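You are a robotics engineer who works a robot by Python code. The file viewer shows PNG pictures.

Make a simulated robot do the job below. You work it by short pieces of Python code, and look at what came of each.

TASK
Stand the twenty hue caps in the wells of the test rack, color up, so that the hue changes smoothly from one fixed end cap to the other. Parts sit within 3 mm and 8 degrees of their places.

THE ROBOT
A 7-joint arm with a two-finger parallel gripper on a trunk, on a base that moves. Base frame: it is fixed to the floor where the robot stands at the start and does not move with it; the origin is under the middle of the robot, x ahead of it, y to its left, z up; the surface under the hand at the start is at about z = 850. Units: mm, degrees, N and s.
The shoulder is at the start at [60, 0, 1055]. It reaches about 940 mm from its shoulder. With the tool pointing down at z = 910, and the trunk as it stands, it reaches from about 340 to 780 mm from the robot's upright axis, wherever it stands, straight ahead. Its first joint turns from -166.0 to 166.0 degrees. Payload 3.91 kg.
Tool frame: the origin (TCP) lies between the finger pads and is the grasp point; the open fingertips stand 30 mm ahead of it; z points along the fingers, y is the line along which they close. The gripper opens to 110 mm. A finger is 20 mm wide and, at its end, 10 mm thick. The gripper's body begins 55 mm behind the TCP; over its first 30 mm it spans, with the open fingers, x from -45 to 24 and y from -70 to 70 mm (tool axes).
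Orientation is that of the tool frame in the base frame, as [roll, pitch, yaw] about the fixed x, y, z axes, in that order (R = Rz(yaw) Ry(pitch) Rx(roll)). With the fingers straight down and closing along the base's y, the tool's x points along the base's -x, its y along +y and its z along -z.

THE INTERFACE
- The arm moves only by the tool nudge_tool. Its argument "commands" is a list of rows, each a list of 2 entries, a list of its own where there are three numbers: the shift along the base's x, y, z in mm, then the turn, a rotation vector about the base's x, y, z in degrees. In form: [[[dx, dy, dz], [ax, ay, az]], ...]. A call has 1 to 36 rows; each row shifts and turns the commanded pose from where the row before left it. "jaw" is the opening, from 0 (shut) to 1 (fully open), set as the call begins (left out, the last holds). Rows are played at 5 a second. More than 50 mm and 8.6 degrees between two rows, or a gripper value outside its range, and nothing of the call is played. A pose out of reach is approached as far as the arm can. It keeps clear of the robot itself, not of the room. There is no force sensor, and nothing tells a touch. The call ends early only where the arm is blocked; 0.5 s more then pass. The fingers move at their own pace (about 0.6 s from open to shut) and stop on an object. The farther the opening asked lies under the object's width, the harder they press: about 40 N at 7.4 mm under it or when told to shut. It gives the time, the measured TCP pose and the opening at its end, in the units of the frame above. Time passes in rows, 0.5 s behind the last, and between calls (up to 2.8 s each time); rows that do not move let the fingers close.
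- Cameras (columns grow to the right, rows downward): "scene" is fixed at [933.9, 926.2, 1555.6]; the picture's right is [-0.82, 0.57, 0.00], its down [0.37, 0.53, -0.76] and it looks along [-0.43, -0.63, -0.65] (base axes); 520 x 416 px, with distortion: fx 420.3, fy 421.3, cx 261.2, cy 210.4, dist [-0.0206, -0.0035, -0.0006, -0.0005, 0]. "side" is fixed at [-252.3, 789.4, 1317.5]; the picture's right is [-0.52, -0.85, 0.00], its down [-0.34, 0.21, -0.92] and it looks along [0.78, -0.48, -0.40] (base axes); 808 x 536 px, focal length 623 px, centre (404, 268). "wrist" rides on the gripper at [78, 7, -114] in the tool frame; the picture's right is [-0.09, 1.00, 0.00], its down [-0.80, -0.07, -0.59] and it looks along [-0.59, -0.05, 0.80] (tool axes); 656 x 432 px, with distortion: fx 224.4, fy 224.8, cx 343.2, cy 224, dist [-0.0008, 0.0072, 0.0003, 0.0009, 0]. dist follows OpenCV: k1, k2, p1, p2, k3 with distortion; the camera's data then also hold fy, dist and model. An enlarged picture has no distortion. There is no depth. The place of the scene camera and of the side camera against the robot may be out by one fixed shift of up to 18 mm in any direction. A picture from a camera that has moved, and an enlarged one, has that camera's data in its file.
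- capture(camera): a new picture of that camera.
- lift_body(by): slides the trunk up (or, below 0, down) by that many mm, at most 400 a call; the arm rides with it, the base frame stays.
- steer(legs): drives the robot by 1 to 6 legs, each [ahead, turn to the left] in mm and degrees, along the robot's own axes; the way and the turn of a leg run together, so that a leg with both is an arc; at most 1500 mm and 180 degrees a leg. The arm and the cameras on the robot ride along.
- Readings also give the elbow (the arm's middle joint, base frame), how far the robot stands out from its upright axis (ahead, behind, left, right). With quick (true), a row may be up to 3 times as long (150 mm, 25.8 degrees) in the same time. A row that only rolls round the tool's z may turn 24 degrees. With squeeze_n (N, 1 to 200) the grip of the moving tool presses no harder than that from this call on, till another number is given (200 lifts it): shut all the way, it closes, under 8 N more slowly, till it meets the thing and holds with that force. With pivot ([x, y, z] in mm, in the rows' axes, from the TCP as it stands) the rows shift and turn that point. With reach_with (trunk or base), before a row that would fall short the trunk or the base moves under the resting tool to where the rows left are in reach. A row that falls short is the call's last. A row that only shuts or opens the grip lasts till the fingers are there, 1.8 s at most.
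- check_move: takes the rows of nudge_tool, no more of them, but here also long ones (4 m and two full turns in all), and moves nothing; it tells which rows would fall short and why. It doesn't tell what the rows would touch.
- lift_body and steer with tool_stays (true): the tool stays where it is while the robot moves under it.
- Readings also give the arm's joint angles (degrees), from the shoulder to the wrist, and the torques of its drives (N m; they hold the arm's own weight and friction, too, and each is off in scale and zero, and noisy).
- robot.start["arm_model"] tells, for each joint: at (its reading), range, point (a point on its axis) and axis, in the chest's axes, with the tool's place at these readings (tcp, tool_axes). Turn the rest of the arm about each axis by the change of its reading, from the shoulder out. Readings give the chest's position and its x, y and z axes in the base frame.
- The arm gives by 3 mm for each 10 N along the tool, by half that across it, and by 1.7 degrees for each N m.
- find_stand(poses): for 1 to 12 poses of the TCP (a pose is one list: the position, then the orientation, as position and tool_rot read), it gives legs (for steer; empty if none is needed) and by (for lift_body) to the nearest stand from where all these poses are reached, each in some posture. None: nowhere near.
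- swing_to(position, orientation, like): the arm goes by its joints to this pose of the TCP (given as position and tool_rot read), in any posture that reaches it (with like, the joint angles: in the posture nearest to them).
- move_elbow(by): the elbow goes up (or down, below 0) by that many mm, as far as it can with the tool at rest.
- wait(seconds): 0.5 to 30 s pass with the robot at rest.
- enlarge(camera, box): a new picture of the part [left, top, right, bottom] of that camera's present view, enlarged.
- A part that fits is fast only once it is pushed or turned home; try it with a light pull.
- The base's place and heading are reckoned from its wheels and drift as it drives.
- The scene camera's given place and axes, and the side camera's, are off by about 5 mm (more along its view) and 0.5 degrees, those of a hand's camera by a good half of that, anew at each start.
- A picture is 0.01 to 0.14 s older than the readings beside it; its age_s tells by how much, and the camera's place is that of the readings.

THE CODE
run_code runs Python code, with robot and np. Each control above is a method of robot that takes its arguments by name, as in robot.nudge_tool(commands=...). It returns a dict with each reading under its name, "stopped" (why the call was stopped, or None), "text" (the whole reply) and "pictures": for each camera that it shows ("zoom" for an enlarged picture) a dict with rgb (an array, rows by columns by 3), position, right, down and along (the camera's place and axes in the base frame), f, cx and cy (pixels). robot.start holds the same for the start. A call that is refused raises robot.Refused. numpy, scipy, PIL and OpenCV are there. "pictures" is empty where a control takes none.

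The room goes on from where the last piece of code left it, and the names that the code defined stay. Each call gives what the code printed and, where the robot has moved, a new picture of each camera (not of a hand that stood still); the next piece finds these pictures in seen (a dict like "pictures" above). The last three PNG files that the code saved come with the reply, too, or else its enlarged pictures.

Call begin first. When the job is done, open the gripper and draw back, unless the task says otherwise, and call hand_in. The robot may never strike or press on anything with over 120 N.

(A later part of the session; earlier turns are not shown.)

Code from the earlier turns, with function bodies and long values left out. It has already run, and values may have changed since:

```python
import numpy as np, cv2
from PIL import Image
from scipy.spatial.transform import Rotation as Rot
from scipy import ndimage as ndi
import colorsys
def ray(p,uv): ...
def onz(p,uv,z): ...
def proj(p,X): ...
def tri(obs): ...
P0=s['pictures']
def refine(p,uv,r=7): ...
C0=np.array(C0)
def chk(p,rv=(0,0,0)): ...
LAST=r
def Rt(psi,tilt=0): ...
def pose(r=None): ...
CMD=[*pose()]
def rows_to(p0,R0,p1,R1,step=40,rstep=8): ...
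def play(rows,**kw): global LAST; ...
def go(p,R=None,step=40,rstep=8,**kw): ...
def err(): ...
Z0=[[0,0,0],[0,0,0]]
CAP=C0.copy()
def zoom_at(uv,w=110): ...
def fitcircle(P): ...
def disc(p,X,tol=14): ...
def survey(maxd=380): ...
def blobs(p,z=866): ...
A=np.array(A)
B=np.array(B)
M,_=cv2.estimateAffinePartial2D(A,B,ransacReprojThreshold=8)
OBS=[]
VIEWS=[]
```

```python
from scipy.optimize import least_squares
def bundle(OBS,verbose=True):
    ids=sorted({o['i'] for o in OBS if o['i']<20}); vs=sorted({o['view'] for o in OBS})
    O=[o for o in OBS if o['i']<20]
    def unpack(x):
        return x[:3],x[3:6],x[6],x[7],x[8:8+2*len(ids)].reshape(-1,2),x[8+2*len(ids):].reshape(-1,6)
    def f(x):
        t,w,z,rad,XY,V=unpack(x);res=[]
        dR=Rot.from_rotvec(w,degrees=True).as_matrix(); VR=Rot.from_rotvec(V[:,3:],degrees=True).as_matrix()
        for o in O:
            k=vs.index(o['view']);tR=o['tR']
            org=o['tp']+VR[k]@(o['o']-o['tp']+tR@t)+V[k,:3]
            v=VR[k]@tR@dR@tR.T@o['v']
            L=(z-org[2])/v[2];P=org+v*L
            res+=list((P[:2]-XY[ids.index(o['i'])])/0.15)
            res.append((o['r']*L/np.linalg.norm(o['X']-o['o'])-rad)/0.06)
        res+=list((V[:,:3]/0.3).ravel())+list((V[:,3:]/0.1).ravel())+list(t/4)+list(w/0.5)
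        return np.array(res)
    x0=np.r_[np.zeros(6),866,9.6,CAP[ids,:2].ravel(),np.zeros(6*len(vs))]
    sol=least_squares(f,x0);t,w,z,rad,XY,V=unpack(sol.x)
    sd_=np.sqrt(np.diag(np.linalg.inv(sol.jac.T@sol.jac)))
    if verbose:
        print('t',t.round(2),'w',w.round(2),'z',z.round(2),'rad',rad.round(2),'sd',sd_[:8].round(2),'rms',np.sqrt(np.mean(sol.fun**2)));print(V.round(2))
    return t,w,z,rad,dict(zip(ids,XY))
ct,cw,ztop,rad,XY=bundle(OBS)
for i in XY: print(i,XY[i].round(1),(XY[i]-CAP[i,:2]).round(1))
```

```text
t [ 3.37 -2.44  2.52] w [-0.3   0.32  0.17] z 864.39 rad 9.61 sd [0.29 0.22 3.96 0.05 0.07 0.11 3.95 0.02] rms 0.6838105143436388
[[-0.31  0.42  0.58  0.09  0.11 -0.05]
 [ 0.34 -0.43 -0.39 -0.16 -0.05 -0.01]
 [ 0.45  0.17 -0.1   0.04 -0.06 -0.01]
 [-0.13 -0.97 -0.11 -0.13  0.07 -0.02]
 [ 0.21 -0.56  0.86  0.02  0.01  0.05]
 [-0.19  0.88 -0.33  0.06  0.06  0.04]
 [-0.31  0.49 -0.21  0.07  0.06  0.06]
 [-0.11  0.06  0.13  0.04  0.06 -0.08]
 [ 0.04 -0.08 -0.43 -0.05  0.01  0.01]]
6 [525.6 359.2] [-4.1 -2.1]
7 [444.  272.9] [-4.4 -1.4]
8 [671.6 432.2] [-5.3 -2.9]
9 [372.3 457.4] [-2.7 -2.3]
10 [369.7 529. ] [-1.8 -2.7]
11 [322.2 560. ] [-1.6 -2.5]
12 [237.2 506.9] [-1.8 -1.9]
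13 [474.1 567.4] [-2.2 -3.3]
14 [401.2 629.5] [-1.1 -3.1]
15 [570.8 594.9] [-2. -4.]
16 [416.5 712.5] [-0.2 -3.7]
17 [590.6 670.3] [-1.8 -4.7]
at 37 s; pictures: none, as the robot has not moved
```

```python
for i in range(22): CAP[i,:2]+= (XY[i]-CAP[i,:2]) if i in XY else np.array([-3,-2.5])
CAP[:20,2]=865
for p_,psi,tl in [([380,500,960],45,-25),([400,520,960],45,25),([540,670,950],50,25),([540,670,980],50,20),([450,400,980],30,0),([520,300,980],20,0),([620,160,990],10,0),([660,80,980],-10,0),([640,80,980],-45,0)]:
    go(p_,Rt(psi,tl)); robot.wait(seconds=0.5); survey()
print(LAST['text'])
ct,cw,ztop,rad,XY=bundle(OBS)
for i in XY: print(i,XY[i].round(1),(XY[i]-CAP[i,:2]).round(1))
print('temple tips',tri([(P0['scene'],(64,223)),(P0['side'],(367,168))]),tri([(P0['scene'],(124,231)),(P0['side'],(346,182))]))
```

```text
[378.3 499.1 960. ] [(6.0, 4.1, 4.4, 9.73, 0.07), (7.0, 3.8, 3.9, 9.66, 0.06), (9.0, 2.6, 4.1, 9.6, 0.05), (10.0, 2.1, 4.3, 9.6, 0.05), (12.0, 2.1, 3.4, 9.59, 0.05)]
[399.3 519.1 959.6] [(5.0, 12.2, 1.5, 10.13, 0.12), (6.0, 9.4, 3.0, 10.06, 0.09), (10.0, 3.7, 7.0, 9.82, 0.05), (11.0, 2.6, 7.3, 9.84, 0.05), (13.0, 7.0, 8.9, 9.86, 0.09), (14.0, 4.3, 9.8, 9.88, 0.1)]
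[538.3 667.8 949.6] [(15.0, 4.6, 4.3, 9.9, 0.06), (16.0, 1.0, 6.0, 9.8, 0.04), (17.0, 5.3, 6.3, 9.84, 0.07), (18.0, 6.2, 4.7, 9.89, 0.08), (19.0, 5.4, 5.4, 9.87, 0.07)]
[537.9 668.8 979.4] [(15.0, 3.3, 5.4, 9.84, 0.05), (16.0, -0.3, 6.7, 9.79, 0.04), (17.0, 3.7, 7.3, 9.8, 0.07), (18.0, 4.6, 5.6, 9.86, 0.07), (19.0, 4.0, 6.3, 9.84, 0.07)]
[449.6 398.3 978.9] [(6.0, 5.5, 4.3, 9.84, 0.07), (7.0, 4.1, 2.7, 9.78, 0.05), (9.0, 2.4, 5.1, 9.72, 0.05), (10.0, 2.2, 6.0, 9.72, 0.06), (11.0, 1.6, 5.9, 9.75, 0.05), (14.0, 2.3, 7.5, 9.79, 0.07)]
[520.5 300.  980.2] [(1.0, 4.2, 2.5, 9.86, 0.09), (4.0, 5.0, 4.2, 9.84, 0.1), (5.0, 4.8, 4.2, 9.78, 0.08), (6.0, 4.8, 4.2, 9.73, 0.06), (7.0, 4.2, 3.2, 9.65, 0.04), (13.0, 3.7, 5.0, 9.67, 0.07), (20.0, 2.2, 4.1, 9.82, 0.07)]
[619.5 159.4 991.2] [(0.0, 2.0, 7.2, 9.83, 0.08), (1.0, 1.6, 6.5, 9.77, 0.08), (5.0, 2.5, 6.5, 9.69, 0.06), (6.0, 3.4, 5.9, 9.69, 0.05), (20.0, 0.6, 7.5, 9.71, 0.04)]
[659.5  77.8 979.9] [(0.0, -0.4, 6.0, 9.75, 0.07), (1.0, -0.7, 4.7, 9.65, 0.05), (4.0, 0.4, 3.5, 9.64, 0.05)]
[639.1  78.7 979.8] [(0.0, -0.1, 3.0, 9.79, 0.07), (1.0, -0.5, 2.0, 9.7, 0.05), (3.0, 0.7, 2.0, 9.69, 0.05), (20.0, -0.9, 3.0, 9.71, 0.05)]
time: 53.0
position: [639.1, 78.7, 979.8]
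tool_rot: [-179.9, -0.1, 135.1]
finger_gap: 110.3
joint angles: [29.1, 36.2, -23.0, 89.3, 15.8, 57.9, 33.0]
joint torques: [-0.67, -20.38, -2.16, -6.84, 0.12, 0.03, -0.03]
elbow: [325.3, 133.6, 1341.0]
joints allow a turn about the tool's z of: [170.0, -260.0]
trunk travel left (down, up): [-500.0, 110.0]
robot x, y, heading: [37.7, 41.8, 44.7]
stands out: [525.0, 255.0, 270.0, 451.0]
chest position: [39.9, 38.8, 1054.1]
chest axes: [[0.7111, 0.7031, 0.0], [-0.7031, 0.7111, 0.0002], [0.0001, -0.0002, 1.0]]
t [ 2.97 -2.36 -0.82] w [-0.27  0.36  0.15] z 868.49 rad 9.59 sd [0.19 0.16 0.46 0.03 0.05 0.04 0.48 0.01] rms 0.7114099669195365
[[-0.31  0.51  0.64  0.11  0.08 -0.03]
 [ 0.41 -0.29 -0.28 -0.13 -0.06 -0.01]
 [ 0.53  0.3   0.02  0.06 -0.07  0.02]
 [-0.12 -0.96  0.05 -0.12  0.09 -0.  ]
 [ 0.3  -0.4   0.91  0.03  0.04  0.07]
 [ 0.08  1.08 -0.23  0.07  0.05  0.04]
 [-0.45  0.42 -0.17  0.05  0.09  0.08]
 [-0.37 -0.    0.21  0.02  0.08 -0.05]
 [ 0.24  0.11 -0.44  0.   -0.01  0.04]
 [-0.55 -0.02  0.04 -0.03  0.03 -0.05]
 [-0.16 -0.52  0.32 -0.02  0.05 -0.08]
 [-0.44  0.28  0.5   0.07  0.06  0.07]
 [ 0.47 -0.51 -0.31 -0.12 -0.09 -0.13]
 [ 0.35  0.17 -0.85 -0.05 -0.08  0.01]
 [-0.2   0.46 -0.11  0.06  0.1   0.09]
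 [-0.23 -0.49 -0.59 -0.12  0.05 -0.07]
 [ 0.44  0.11  0.25  0.03 -0.11 -0.04]
 [ 0.01 -0.24  0.03 -0.05 -0.01 -0.01]]
0 [700.9  12.4] [-6.4  6.6]
1 [684.1 111.9] [-5.8  3.9]
3 [756.6 189.5] [-5.   2.9]
4 [646.9 276.5] [-3.3  1.7]
5 [617.8 324.9] [-2.4  0.9]
6 [525.3 360. ] [-0.2  0.8]
7 [444.1 273.8] [0.1 0.9]
8 [670.8 432.8] [-0.7  0.6]
9 [372.4 457.7] [0.1 0.3]
10 [369.7 529. ] [0.1 0.1]
11 [322.4 559.9] [ 0.2 -0.1]
12 [237.7 507. ] [0.5 0. ]
13 [473.8 567.4] [-0.3 -0. ]
14 [401.1 629.2] [-0.1 -0.3]
15 [570.2 594.9] [-0.6  0. ]
16 [416.3 711.8] [-0.2 -0.6]
17 [589.9 670. ] [-0.7 -0.2]
18 [552.6 713.7] [ 1.4 -2.9]
19 [500.9 753.8] [ 2.3 -2.9]
temple tips (array([905.30479078, 174.97630672, 981.01104252]), [np.float64(0.5797151754363585), np.float64(0.5797151754363551)]) (array([813.10284994, 271.50562495, 985.60729355]), [np.float64(0.39720058105287087), np.float64(0.39720058105303385)])
at 53 s; pictures: scene, wrist, side, 261_zoom.png, 262_zoom.png, 263_zoom.png
```

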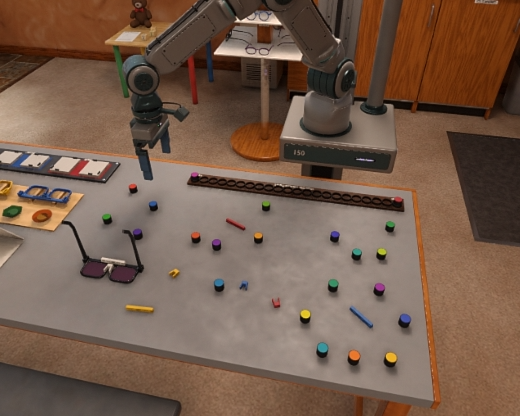

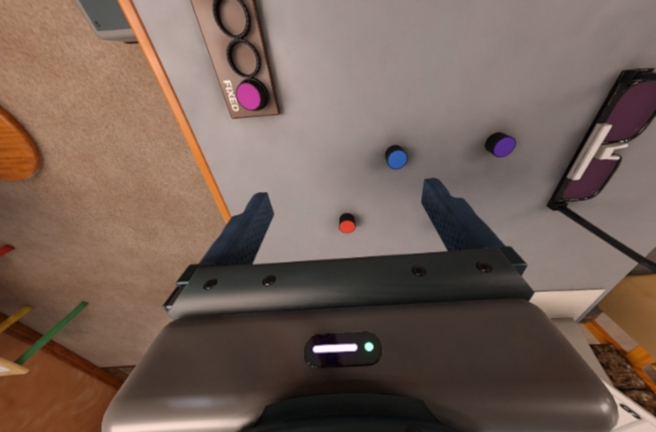

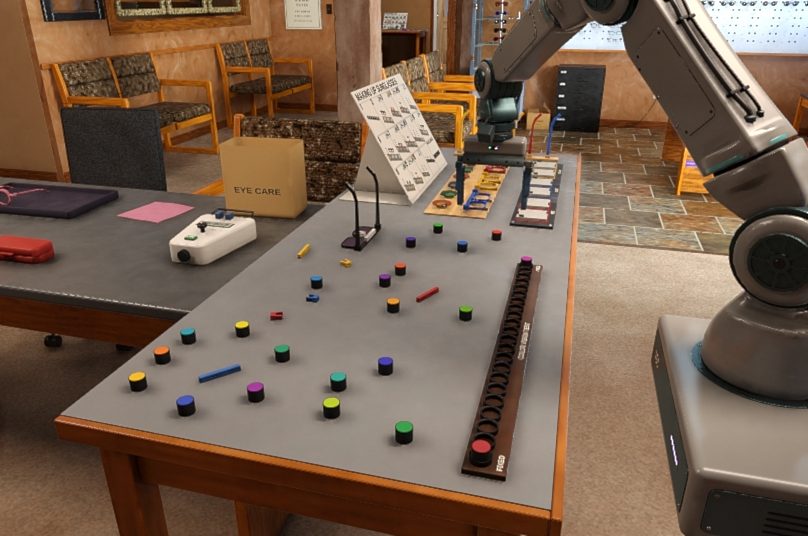

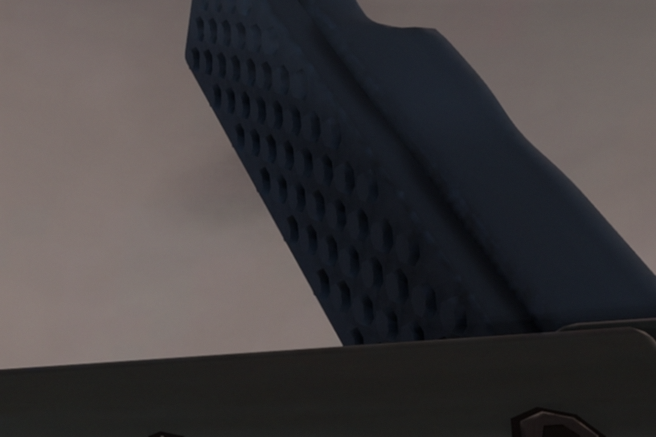

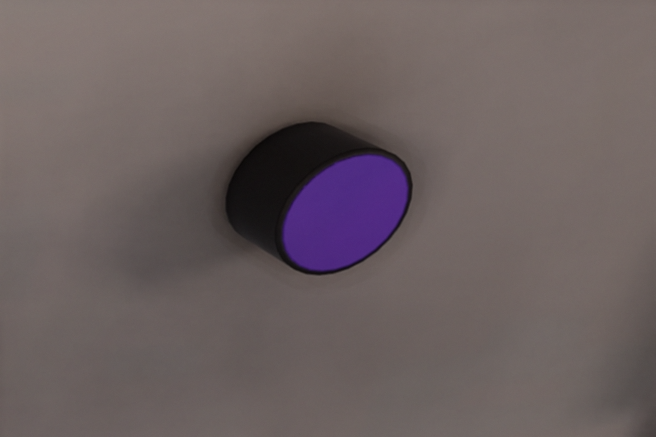

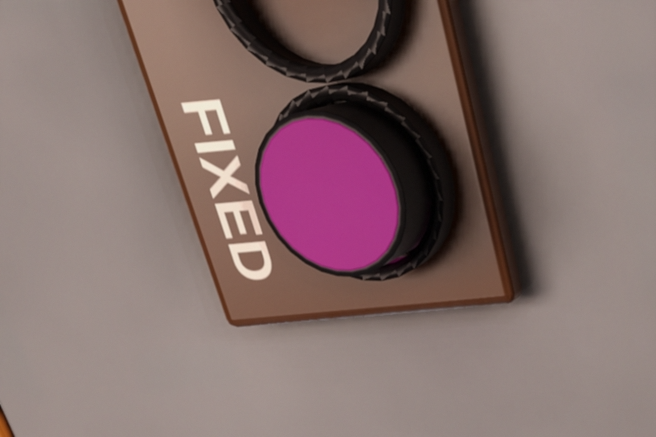

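```python
for i in XY: CAP[i,:2]=XY[i]
CAP[:20,2]=ztop; CAP[2,:2]+=[-6,4]
dRc=Rot.from_rotvec(cw,degrees=True).as_matrix()
def fix(p,tR):
    q=dict(p);W=tR@dRc@tR.T
    q['position']=p['position']+tR@ct
    for k in('right','down','along'): q[k]=W@p[k]
    return q
def cap_w():
    global LAST
    w=robot.capture(camera='wrist'); 
    tp,tR=pose(w) if 'position' in w else pose()
    return tp,tR,fix(w['pictures']['wrist'],tR)
def zoomX(X,w=110,ctx=None):
    tp,tR,p=ctx or cap_w()
    return fix(zoom_at(proj(p,X)[0],w),tR)
def circ(c,r,n=60):
    a=np.linspace(0,2*np.pi,n,endpoint=False);return np.array(c)+np.c_[r*np.cos(a),r*np.sin(a),0*a]
def draw(p,sets,name=None,gain=1.6):
    im=np.clip(p['rgb'].astype(float)*gain,0,255).astype(np.uint8).copy()
    for P,col in sets:
        for u,v in proj(p,P): cv2.circle(im,(int(round(u)),int(round(v))),1,col,-1)
    if name: Image.fromarray(im).save(name)
    return im
ctx=cap_w();tp,tR,p=ctx
print(robot.capture(camera='wrist').keys())
ims=[]
for sg in(-1,1):
    P=np.array([[x,sg*55.15,30] for x in np.linspace(-10,10,11)]+[[x,sg*55.15,z] for x in(-10,10) for z in np.linspace(0,30,16)])@tR.T+tp
    ims.append(draw(zoomX(tp+tR@[0,sg*55,25],ctx=ctx),[(P,(255,255,0))],gain=2))
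Image.fromarray(np.hstack(ims)).save('a.png')
ims=[]
for i in (3,1):
    z=zoomX(CAP[i],ctx=ctx);b=disc(z,CAP[i]);X=b['X'];print(b)
    ims.append(draw(z,[(circ(X,10.5),(255,255,0)),(circ([*X[:2],850.5],10.5),(0,255,0))]))
Image.fromarray(np.hstack(ims)).save('b.png')
```

```text
dict_keys(['stopped', 'text', 'taken', 'pictures'])
{'X': array([756.63773975, 189.85686525, 868.4922427 ]), 'r': np.float64(9.590311822343846), 'sd': np.float64(0.06320063431657769), 'd': np.float64(0.3988873867542695), 'col': array([ 81.35297 ,  44.038773, 133.54181 ], dtype=float32)}
{'X': array([684.03253791, 112.31783519, 868.4922427 ]), 'r': np.float64(9.567655907545033), 'sd': np.float64(0.05278388627659104), 'd': np.float64(0.38907060878246164), 'col': array([ 42.374092,  81.86008 , 146.94667 ], dtype=float32)}
at 53 s; pictures: a.png, b.png
```

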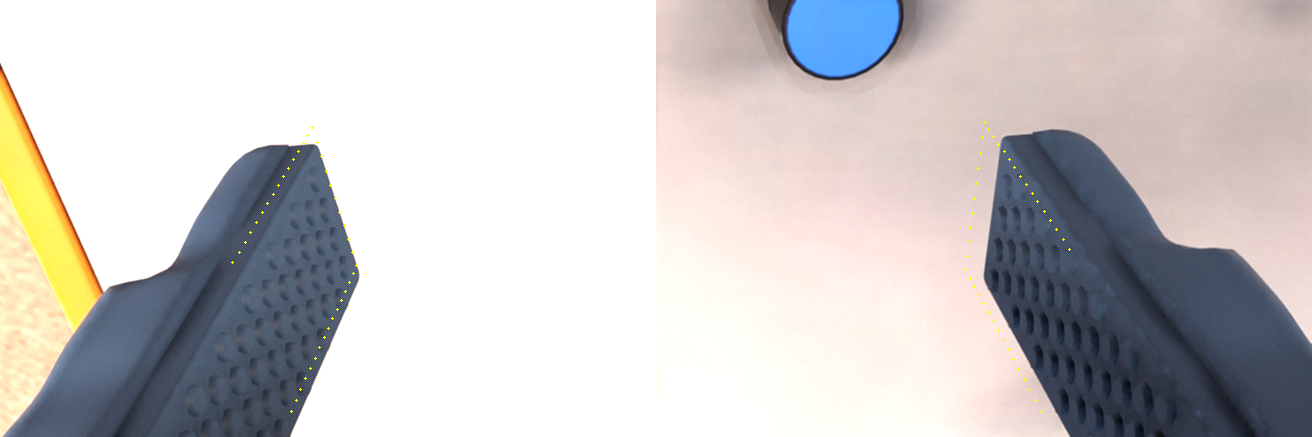

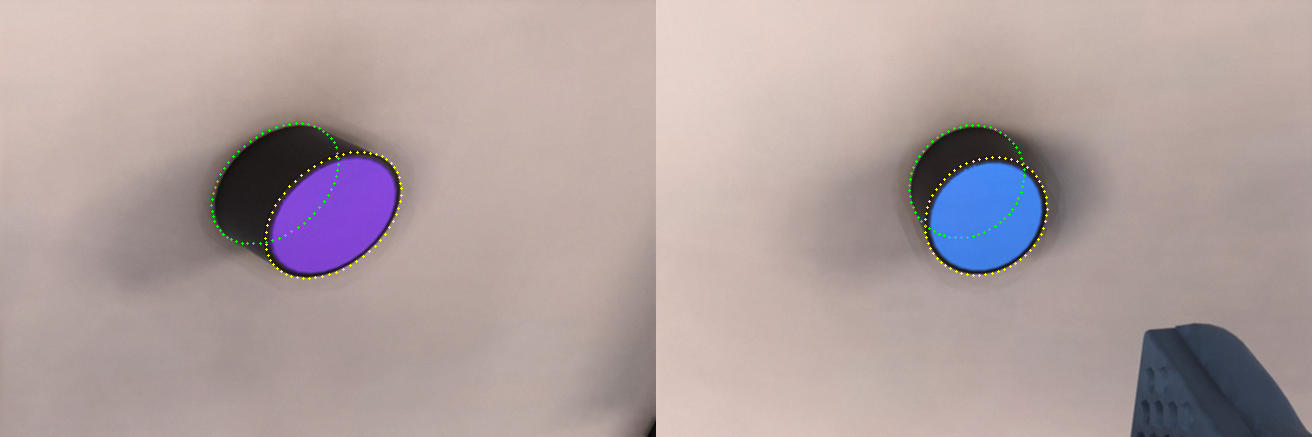

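```python
def meas(X,ctx=None,tol=14):
    """cap top in 3D, range from the disc's known size"""
    z=zoomX(X,ctx=ctx);b=disc(z,X,tol)
    if b is None: return None
    b['X3']=z['position']+(b['X']-z['position'])*rad/b['r'];b['pic']=z
    return b
go([545,70,950],Rt(-45));robot.wait(seconds=0.5);LAST=robot.wait(seconds=0.5)
CAP[20]=[540,70,875];b20=meas(CAP[20]);print(b20['X'],b20['X3'],b20['r'],b20['col'])
ctx=cap_w();zA=zoomX([505,105,862],w=160,ctx=ctx)
go([545,70,960]);go([350,262,960]);LAST=robot.wait(seconds=0.5)
ctx=cap_w();zB=zoomX([335,277,862],w=160,ctx=ctx)
go([200,415,960]);LAST=robot.wait(seconds=0.5);print(LAST['text'])
CAP[21]=[158,456,875];ctx=cap_w();b21=meas(CAP[21],ctx);print(b21 and (b21['X'],b21['X3'],b21['r'],b21['col']))
zC=zoomX([185,430,862],w=160,ctx=ctx)
```

```text
[541.01742241  67.86606012 875.        ] [540.82526425  68.10957606 875.74285961] 9.626080548233665 [156.95563   47.670986 118.10502 ]
time: 60.6
position: [199.9, 413.3, 960.2]
tool_rot: [-179.9, 0.0, 135.2]
finger_gap: 110.3
joint angles: [-31.3, 11.3, -6.0, 131.4, 2.0, 37.5, 113.2]
joint torques: [0.06, -12.26, -0.11, -5.15, 0.1, -0.01, -0.11]
elbow: [113.0, 187.7, 1420.0]
trunk travel left (down, up): [-500.0, 110.0]
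robot x, y, heading: [37.7, 41.8, 44.7]
stands out: [448.0, 255.0, 271.0, 258.0]
chest position: [39.7, 39.1, 1054.1]
chest axes: [[0.7111, 0.7031, 0.0], [-0.7031, 0.7111, -0.0002], [-0.0001, 0.0001, 1.0]]
(array([157.67370648, 457.18994497, 875.        ]), array([157.62328255, 457.26187216, 875.84683831]), np.float64(9.629213517189433), array([149.84445 ,  43.120426,  45.668488], dtype=float32))
at 61 s; pictures: scene, wrist, side, 282_zoom.png, 286_zoom.png, 287_zoom.png
```

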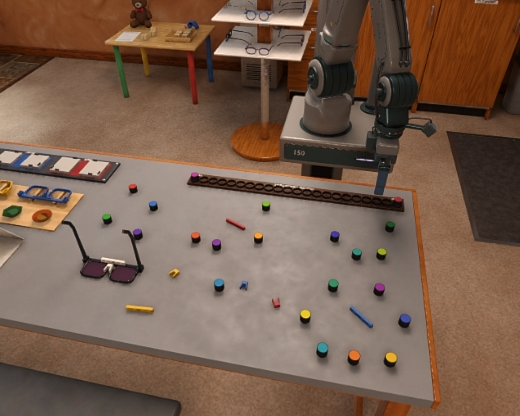

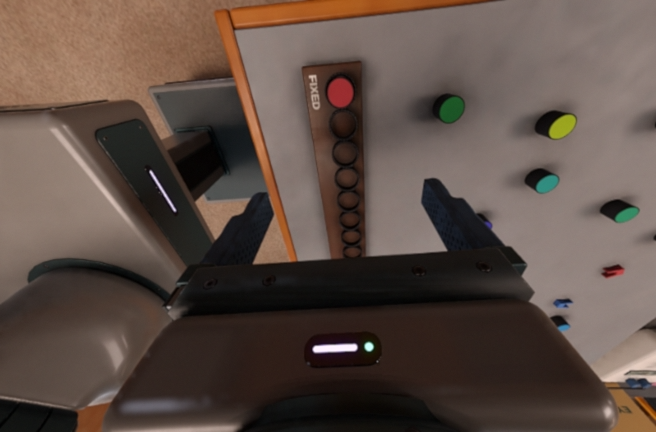

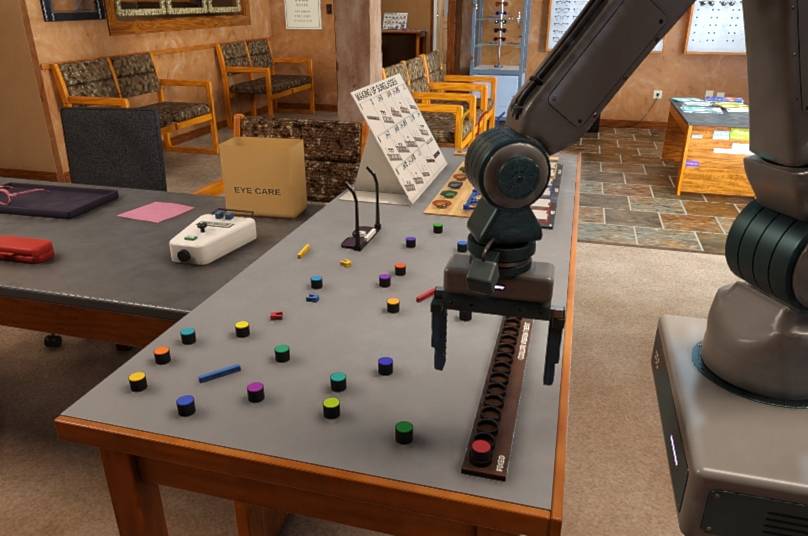

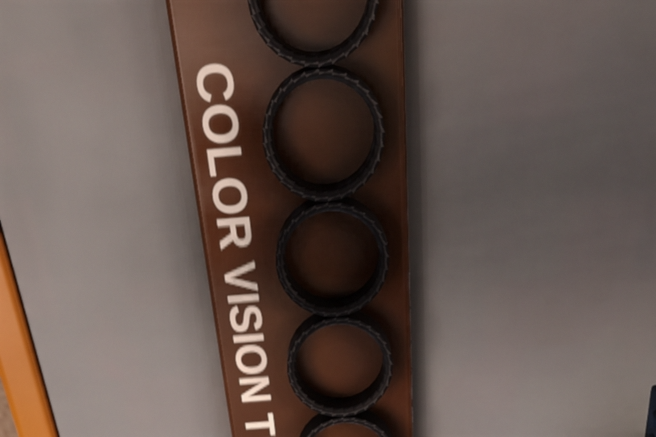

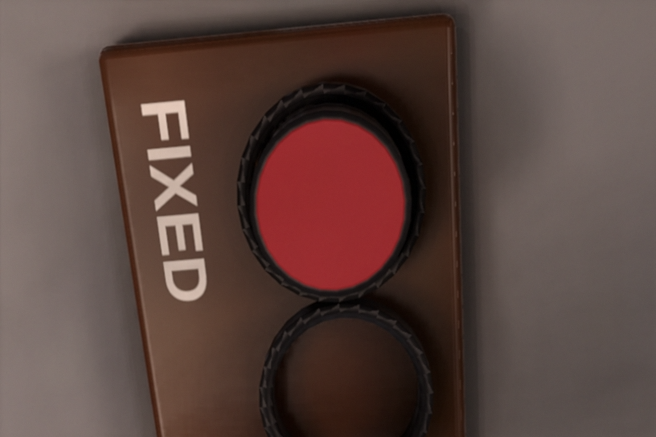

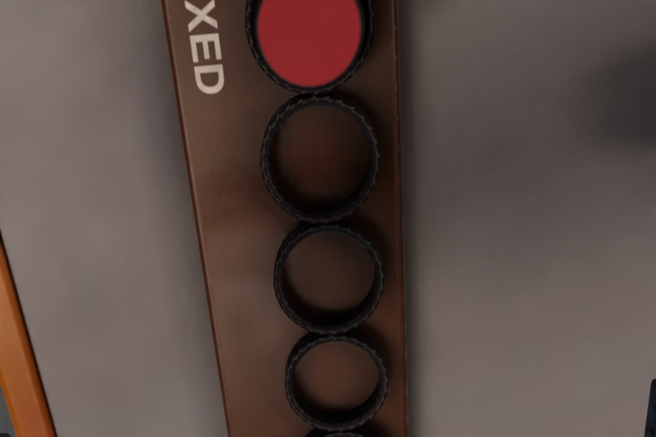

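```python
E0=b21['X3'].copy();E1=b20['X3'].copy()
U=(E1-E0);U[2]=0;Lr=np.linalg.norm(U);U/=Lr;N=np.array([-U[1],U[0],0]);PSI=np.degrees(np.arctan2(U[1],U[0]));print(Lr,PSI)
def well(k,z): 
    X=E0+U*Lr*k/21;X[2]=z;return X
ims=[]
zD=zoomX(well(3,865),w=110,ctx=ctx);zE=zoomX(well(1.3,865),w=110,ctx=ctx)
for z in(zA,zB,zD,zE):
    sets=[]
    for k in range(22):
        if np.linalg.norm(well(k,865)-z['position'])<260:
            sets+=[(circ(well(k,865.5),13,24),(255,255,0)),(circ(well(k,865.5),11.5,24),(0,255,255)),(circ(well(k,857.8),11.5,24),(0,255,0))]
    ims.append(draw(z,sets,gain=2.2))
Image.fromarray(np.vstack([np.hstack(ims[:2]),np.hstack(ims[2:])])).save('a.png')
```

```text
546.153154657609 -45.44140515170575
at 61 s; pictures: a.png
```

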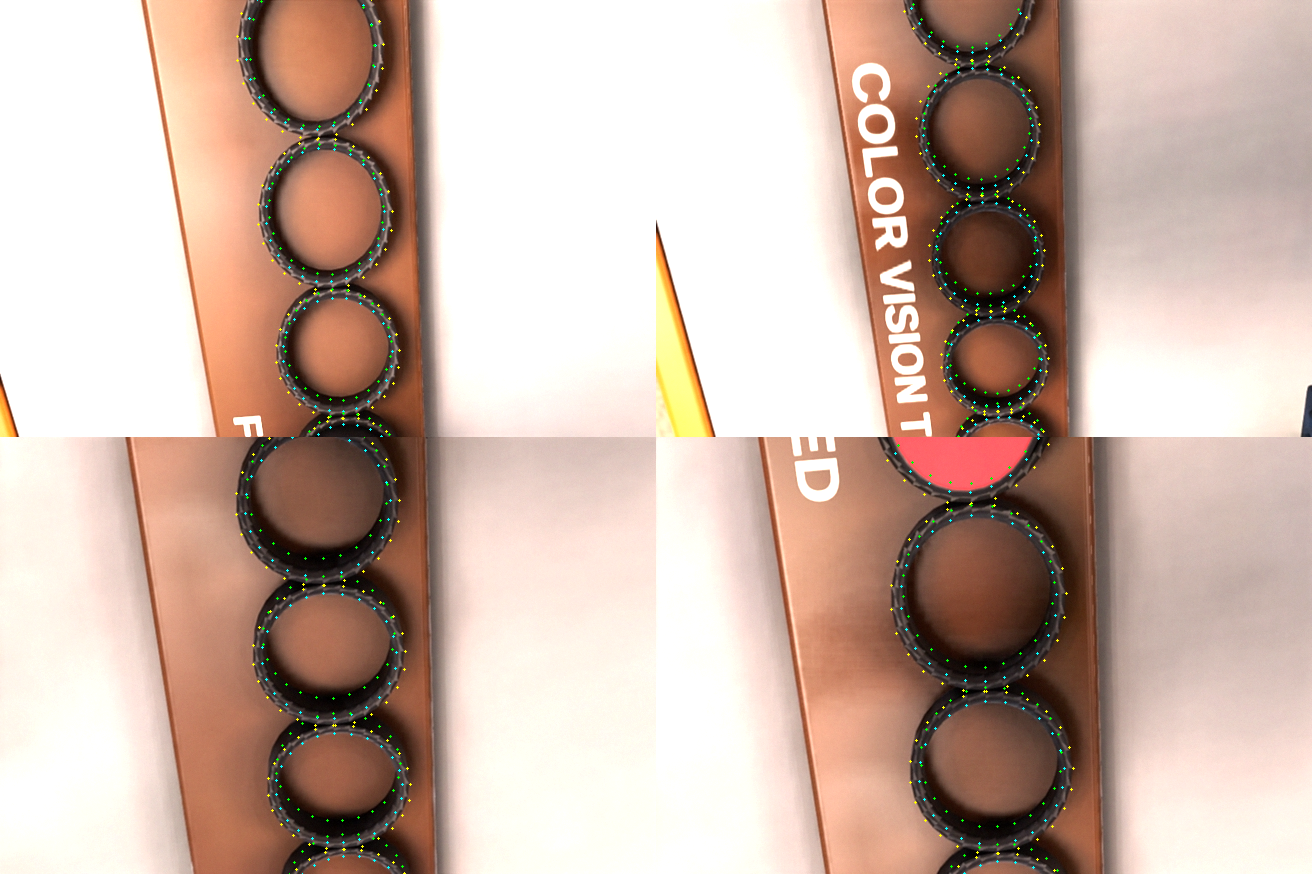

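```python
def feat(p):
    im=cv2.GaussianBlur(p['rgb'].astype(np.float32),(0,0),1.2)
    return np.log(np.maximum(im[...,0]-0.8*im[...,2],0)+4)
def samp(F,p,P):
    uv=proj(p,P);v=ndi.map_coordinates(F,[uv[:,1],uv[:,0]],order=1,mode='constant',cval=np.nan);return v
def ring_edges(p,c,zt,zp,ri,ro,n=72):
    """points on the visible ring/plate borders, with normals pointing to the plate"""
    o=p['position'];a=np.linspace(0,2*np.pi,n,endpoint=False);e=np.c_[np.cos(a),np.sin(a),0*a]
    def at(P,z): return o+(P-o)*((z-o[2])/(P[:,2]-o[2]))[:,None]
    ct_=np.array([c[0],c[1],zt]);cb=np.array([c[0],c[1],zp]);P=[];Nn=[]
    q=ct_+ri*e;k=np.linalg.norm(at(q,zp)-cb,axis=1)<ri;P.append(q[k]);Nn.append(-e[k])
    q=cb+ri*e;k=np.linalg.norm(at(q,zt)-ct_,axis=1)<ri;P.append(q[k]);Nn.append(-e[k])
    side=np.abs(e@U)<0.7
    q=ct_+ro*e;k=side&(np.linalg.norm(at(q,zp)-cb,axis=1)>ro);P.append(q[k]);Nn.append(e[k])
    q=cb+ro*e;k=side&(np.linalg.norm(at(q,zt)-ct_,axis=1)>ro);P.append(q[k]);Nn.append(e[k])
    return np.vstack(P),np.vstack(Nn)
def rect(p,c,z,half=(45,22),res=0.1,gain=2.5):
    uu,nn=np.meshgrid(np.arange(-half[0],half[0],res),np.arange(-half[1],half[1],res))
    P=np.array([c[0],c[1],z])+uu.reshape(-1,1)*U-nn.reshape(-1,1)*N
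    uv=proj(p,P).astype(np.float32).reshape(*uu.shape,2)
    im=cv2.remap(p['rgb'],uv[...,0],uv[...,1],cv2.INTER_CUBIC)
    return (255*np.clip(im/255.*gain,0,1)**0.8).astype(np.uint8)
Image.fromarray(np.vstack([rect(zE,well(1.5,865),865,half=(30,16),res=0.05),rect(zA,well(19,865),865,half=(30,16),res=0.05)])).save('a.png')
F=feat(zE);Image.fromarray(np.hstack([(np.clip((feat(z)-1.3)/2.8,0,1)*255).astype(np.uint8) for z in (zE,zB)])).save('b.png')
```

```text
at 61 s; pictures: a.png, b.png
```

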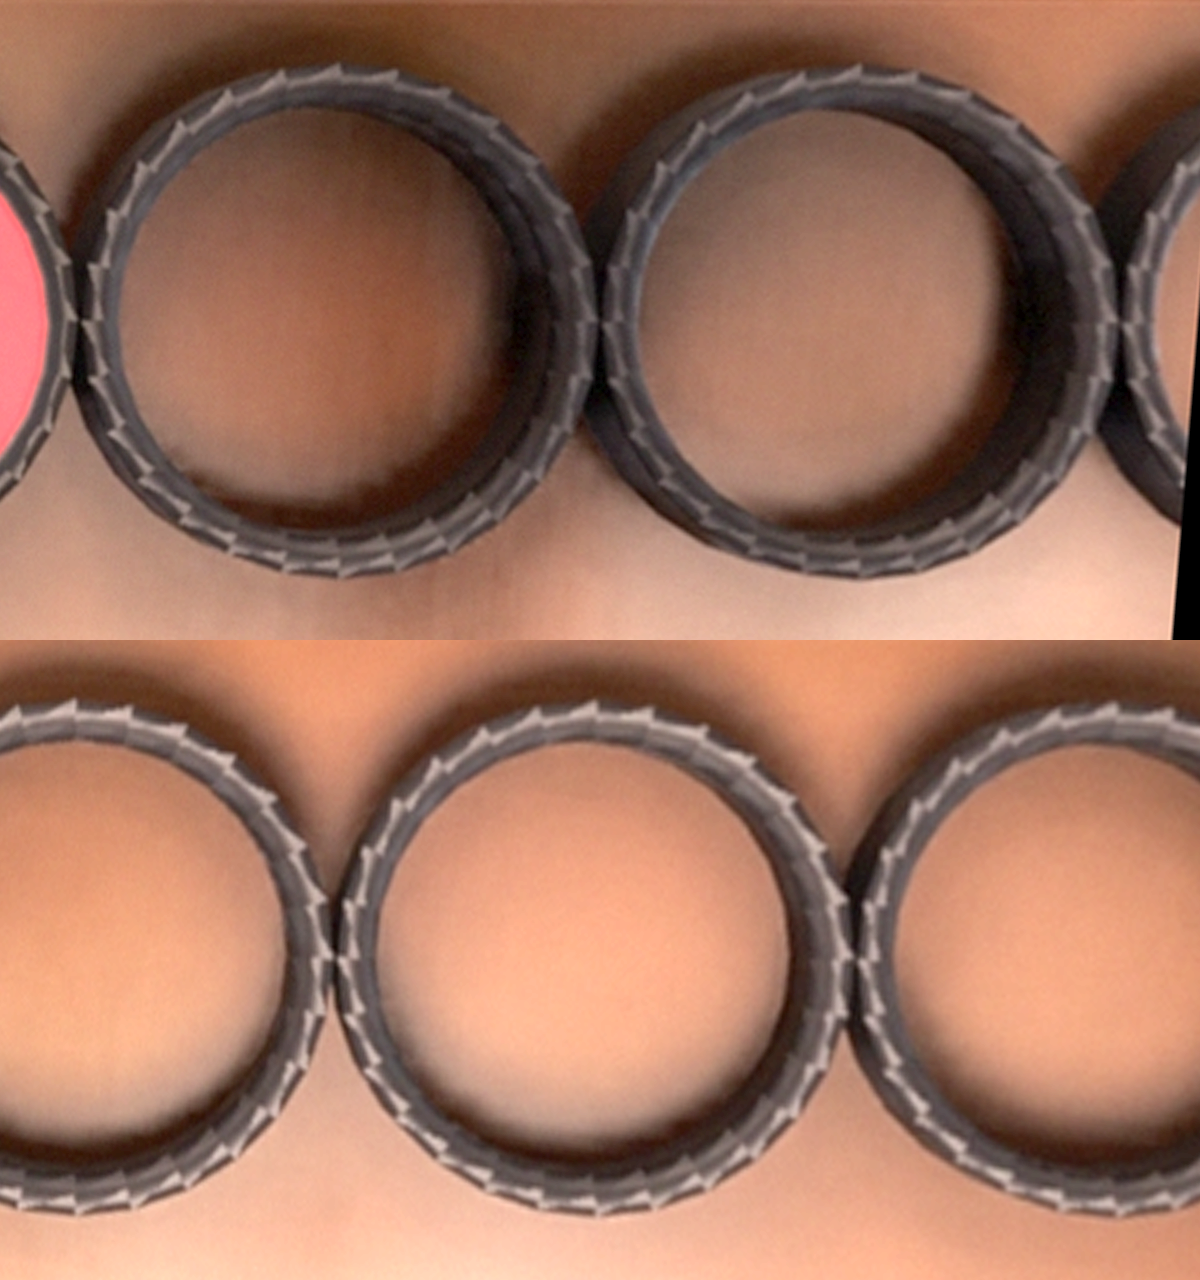

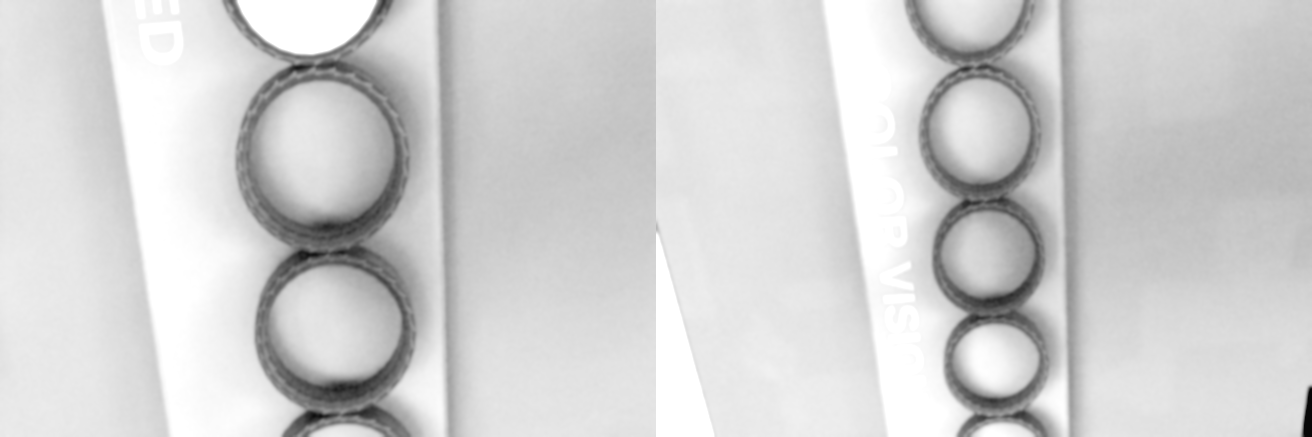

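```python
from scipy.optimize import minimize
RP=dict(ri=10.8,ro=12.8,zi=863.8,zo=865.,zp=857.8)
def ring_pts(p,c,rp,dz=0):
    P1,N1=ring_edges(p,c,rp['zi']+dz,rp['zp']+dz,rp['ri'],rp['ro']);k=np.einsum('ij,ij->i',N1[:,:2],P1[:,:2]-c[:2])<0
    P2,N2=ring_edges(p,c,rp['zo']+dz,rp['zp']+dz,rp['ri'],rp['ro']);k2=np.einsum('ij,ij->i',N2[:,:2],P2[:,:2]-c[:2])>0
    return np.vstack([P1[k],P2[k2]]),np.vstack([N1[k],N2[k2]]),np.r_[np.ones(k.sum()),np.zeros(k2.sum())].astype(bool)
def feat(p):
    im=cv2.GaussianBlur(p['rgb'].astype(np.float32),(0,0),1.0)
    return np.log(np.maximum(im[...,0]-0.95*im[...,2],0)+6)
def edge_off(F,p,P,Nn,rng=0.9):
    ss=np.arange(-rng,rng+.01,0.05)
    V=samp(F,p,(P[:,None,:]+ss[None,:,None]*Nn[:,None,:]).reshape(-1,3)).reshape(len(P),-1)
    ok=np.isfinite(V).all(1);V=np.nan_to_num(V)
    G=ndi.gaussian_filter1d(V,2.0,axis=1,order=1,mode='nearest')
    j=G.argmax(1);return ss[j],G.max(1)*ok*(j>0)*(j<len(ss)-1)
def fit_ring(p,c,F=None,rp=RP,dz=0,search=2.0):
    F=feat(p) if F is None else F
    c=np.array(c,float);P,Nn,inn=ring_pts(p,c,rp,dz)
    if search:
        g=np.arange(-search,search+.01,0.25);S=np.array([[a,b,0] for a in g for b in g])
        Q=(P[None]+S[:,None]).reshape(-1,3);Nq=np.tile(Nn,(len(S),1))
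        sc_=np.nan_to_num(samp(F,p,Q+0.35*Nq)-samp(F,p,Q-0.35*Nq)).reshape(len(S),-1).sum(1)
        c=c+S[sc_.argmax()]
    for it in range(2):
        P,Nn,inn=ring_pts(p,c,rp,dz);d,w=edge_off(F,p,P,Nn,0.7)
        A=np.c_[Nn[:,:2],inn*1.,~inn*1.];w0=np.clip(w/ (np.percentile(w,70)+1e-9),0,1)**2;ww=w0
        for _ in range(4):
            x=np.linalg.solve(A.T@(A*ww[:,None])+np.diag([.01,.01,1,1]),A.T@(ww*d));e=d-A@x;ww=w0/(1+(e/0.12)**2)
        c[:2]+=x[:2]
    return c,dict(n=float(ww.sum().round(1)),dri=float(-x[2].round(2)),dro=float(x[3].round(2)),rms=float(np.sqrt((ww*e*e).sum()/ww.sum()).round(2)))
def un(v): return np.array([v@U,v@N,v[2]]).round(2)
for nm,z,ks in(('A',zA,(18,19,20)),('B',zB,(9,10,11)),('C',zC,(1,2,3)),('D',zD,(2,3,4)),('E',zE,(1,2))):
    F=feat(z)
    for k in ks:
        c,inf=fit_ring(z,well(k,865),F);print(nm,k,un(c-well(k,865)),inf,un(c-z['position']))
```

```text
A 18 [-0.21  0.17  0.  ] {'n': 44.7, 'dri': 0.16, 'dro': 0.03, 'rms': 0.04} [   0.54   -8.51 -200.52]
A 19 [-0.21  0.15  0.  ] {'n': 60.0, 'dri': 0.16, 'dro': 0.03, 'rms': 0.04} [  26.55   -8.52 -200.52]
A 20 [-0.16  0.09  0.  ] {'n': 60.8, 'dri': 0.17, 'dro': 0.01, 'rms': 0.05} [  52.6    -8.58 -200.52]
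B 9 [1.52 0.36 0.  ] {'n': 64.1, 'dri': 0.18, 'dro': 0.04, 'rms': 0.04} [  40.48   -2.19 -210.82]
B 10 [1.68 0.3  0.  ] {'n': 58.5, 'dri': 0.18, 'dro': -0.05, 'rms': 0.06} [  66.64   -2.24 -210.82]
B 11 [1.8  0.28 0.  ] {'n': 58.8, 'dri': 0.25, 'dro': -0.06, 'rms': 0.06} [  92.77   -2.27 -210.82]
C 1 [-0.05 -0.03  0.  ] {'n': 58.3, 'dri': 0.11, 'dro': -0.03, 'rms': 0.05} [  46.38   -3.45 -210.52]
C 2 [ 0.02 -0.1   0.  ] {'n': 53.0, 'dri': 0.16, 'dro': -0.09, 'rms': 0.07} [  72.46   -3.52 -210.52]
C 3 [ 0.06 -0.16  0.  ] {'n': 62.9, 'dri': 0.2, 'dro': -0.12, 'rms': 0.06} [  98.51   -3.58 -210.52]
D 2 [ 0.06 -0.06  0.  ] {'n': 52.5, 'dri': 0.15, 'dro': -0.03, 'rms': 0.05} [  72.5    -3.49 -210.52]
D 3 [ 0.12 -0.13  0.  ] {'n': 62.9, 'dri': 0.16, 'dro': -0.04, 'rms': 0.05} [  98.57   -3.56 -210.52]
D 4 [ 0.16 -0.2   0.  ] {'n': 62.0, 'dri': 0.16, 'dro': -0.05, 'rms': 0.05} [ 124.62   -3.62 -210.52]
E 1 [-0.01 -0.02  0.  ] {'n': 59.1, 'dri': 0.11, 'dro': 0.0, 'rms': 0.04} [  46.42   -3.45 -210.52]
E 2 [ 0.04 -0.09  0.  ] {'n': 55.5, 'dri': 0.14, 'dro': -0.04, 'rms': 0.05} [  72.48   -3.52 -210.52]
at 61 s; pictures: none, as the robot has not moved
```

```python
RP['ri']=10.95
ORDER=[0,4,18,6,19,15,11,7,2,12,13,10,17,8,1,16,9,3,5,14]   # wells 1..20 from the red end
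def settle(t=0.5):
    global LAST
    LAST=robot.wait(seconds=t);return LAST
def shift(d,**kw): return go(CMD[0]+np.array(d,float),**kw)
def jaw(mm,sq=None,n=3):
    kw=dict(jaw=mm/110.)
    if sq: kw['squeeze_n']=sq
    return play([Z0]*n,**kw)
DEPTH=8.0
def approach(i,psi,tilt=0,depth=DEPTH,xoff=0.):
    R=Rt(psi,tilt); g=np.array([xoff,0,30-depth])      # cap top centre in the tool frame
    tgt=CAP[i]-R@g
    if CMD[0][2]<944: go([*CMD[0][:2],945])
    go([*tgt[:2],945],R,jaw=38/110.)
    go(tgt+[0,0,18],step=20);settle()
    ctx=cap_w();b=meas(CAP[i],ctx);tp,tR,_=ctx
    if b is None: raise RuntimeError('cap not seen')
    Xs=b['X3'];d=Xs-R@g-tp
    print('cap',i,'seen',Xs.round(1),'map',CAP[i].round(1),'hue',round(colorsys.rgb_to_hsv(*b['col'])[0]*360),'d',d.round(1),'err',err())
    assert abs(Xs[2]-ztop)<2.5 and np.linalg.norm(d[:2])<12
    COL[i]=b['col']
    shift([d[0],d[1],0]);shift([0,0,d[2]],step=10);settle()
    ctx=cap_w();b=meas(Xs,ctx);tp,tR,_=ctx
    q=tR.T@(b['X3']-tp);print(' in tool frame',q.round(2),'tcp',tp,LAST['finger_gap'])
    return b,q,g
COL={}
b,q,g=approach(14,45)
robot.enlarge(camera='side',box=[190,340,330,433]);
```

```text
Traceback (most recent call last):
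  File "code17", line 30, in <module>
    b,q,g=approach(14,45)
          ~~~~~~~~^^^^^^^
  File "code17", line 20, in approach
    if b is None: raise RuntimeError('cap not seen')
                  ^^^^^^^^^^^^^^^^^^^^^^^^^^^^^^^^^^
RuntimeError: cap not seen
at 65 s; pictures: scene, wrist, side, 295_zoom.png
```

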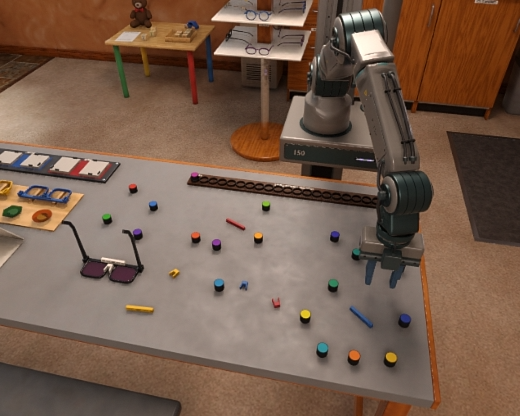

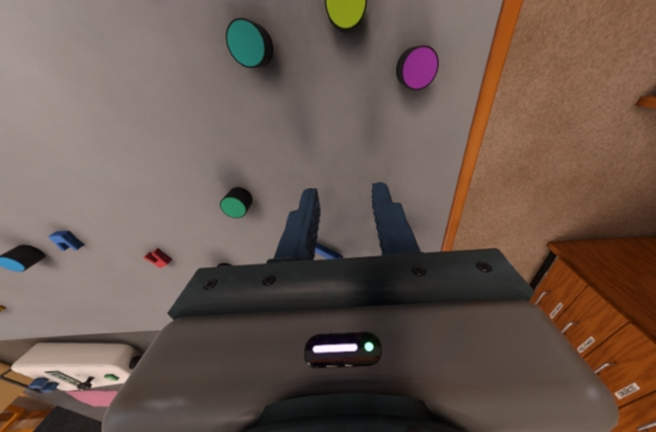

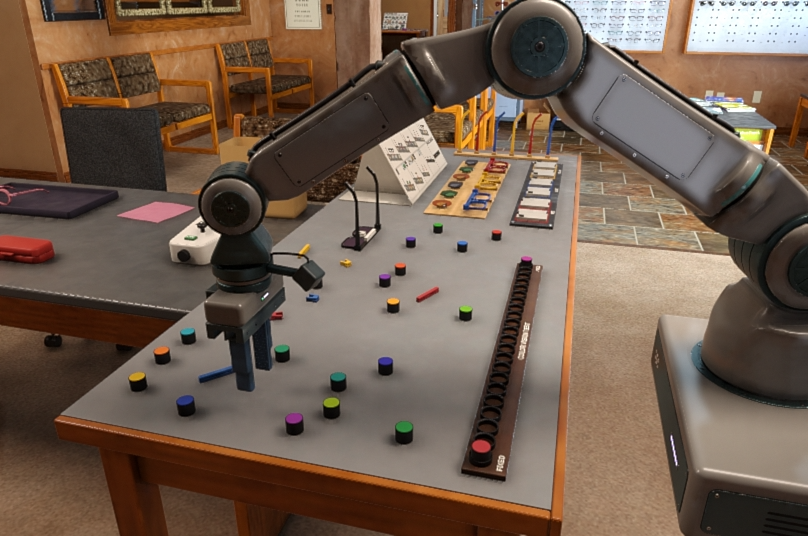

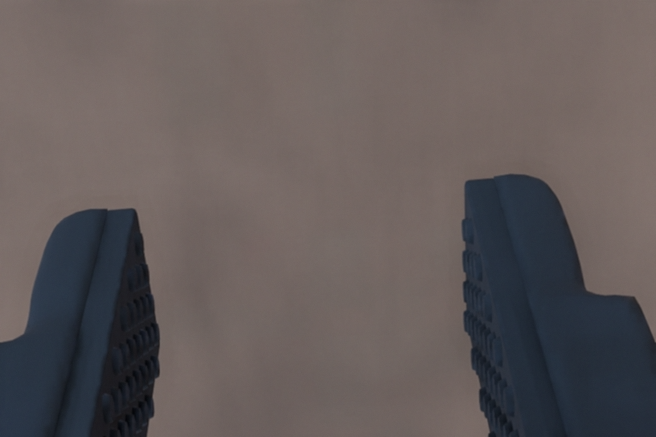

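```python
print(LAST['text'],CMD[0])
ctx=cap_w();tp,tR,p=ctx
X=onz(p,(417,66),ztop)[0];b=meas(X,ctx);print(b['X3'].round(1),(b['X3']-CAP[14]).round(1),b['col'])
a=P0['side']['rgb'];c=seen['side']['rgb']
Image.fromarray(np.vstack([a[200:500,50:600],c[200:500,50:600]])).resize((1100,1200),Image.LANCZOS).save('a.png')
```

```text
time: 65.1
position: [400.6, 627.2, 908.9]
tool_rot: [-179.7, 0.2, -134.7]
finger_gap: 37.4
joint angles: [-9.2, 50.7, 10.5, 72.0, -9.9, 58.1, 20.6]
joint torques: [-0.18, -25.16, 1.44, -6.7, 0.02, 0.05, -0.06]
elbow: [265.2, 343.6, 1267.8]
trunk travel left (down, up): [-500.0, 110.0]
robot x, y, heading: [37.7, 41.8, 44.7]
stands out: [725.0, 255.0, 271.0, 258.0]
chest position: [39.8, 39.2, 1054.1]
chest axes: [[0.7111, 0.7031, -0.0001], [-0.7031, 0.7111, -0.0001], [0.0, 0.0002, 1.0]] [401.05765717 629.19107587 908.4922427 ]
[316.9 609.6 868.9] [-84.2 -19.6   0.4] [136.8868   44.22547 125.87158]
at 65 s; pictures: a.png
```

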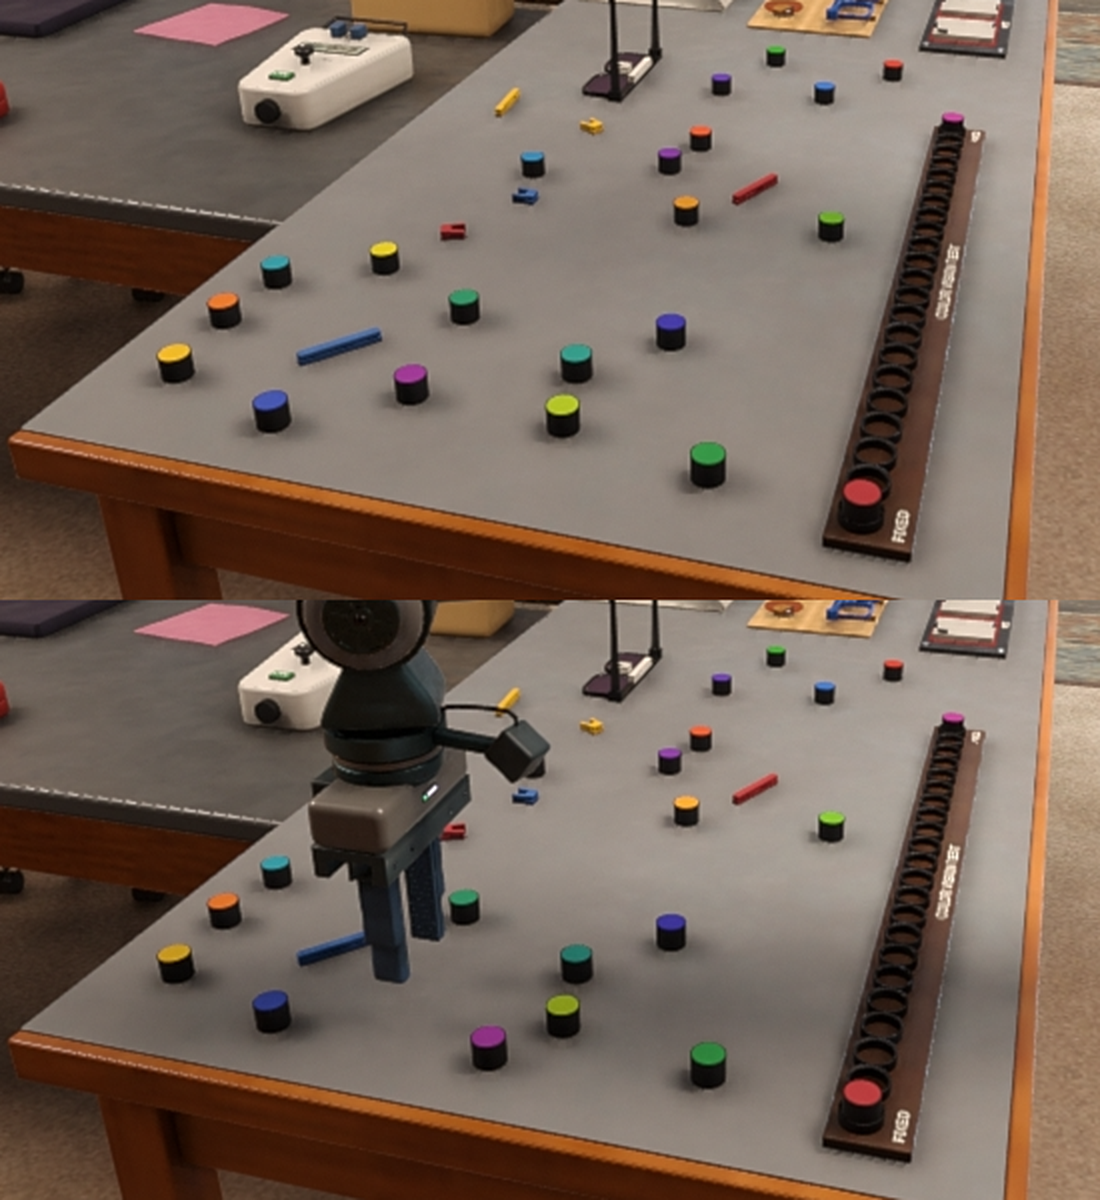

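```python
CAP[14,:2]=b['X3'][:2]
b,q,g=approach(14,80)
robot.enlarge(camera='side',box=[230,370,370,463]);
```

```text
cap 14 seen [315.5 609.7 867.6] map [316.9 609.6 868.5] hue 307 d [ -0.4   1.6 -19.6] err (array([-1. , -1.5,  0.7]), array([ 0.08, -0.12,  0.2 ]))
 in tool frame [-0.09  1.83 21.69] tcp [316.8 609.6 889.7] 37.4
at 71 s; pictures: scene, wrist, side, 304_zoom.png, 309_zoom.png, 310_zoom.png
```

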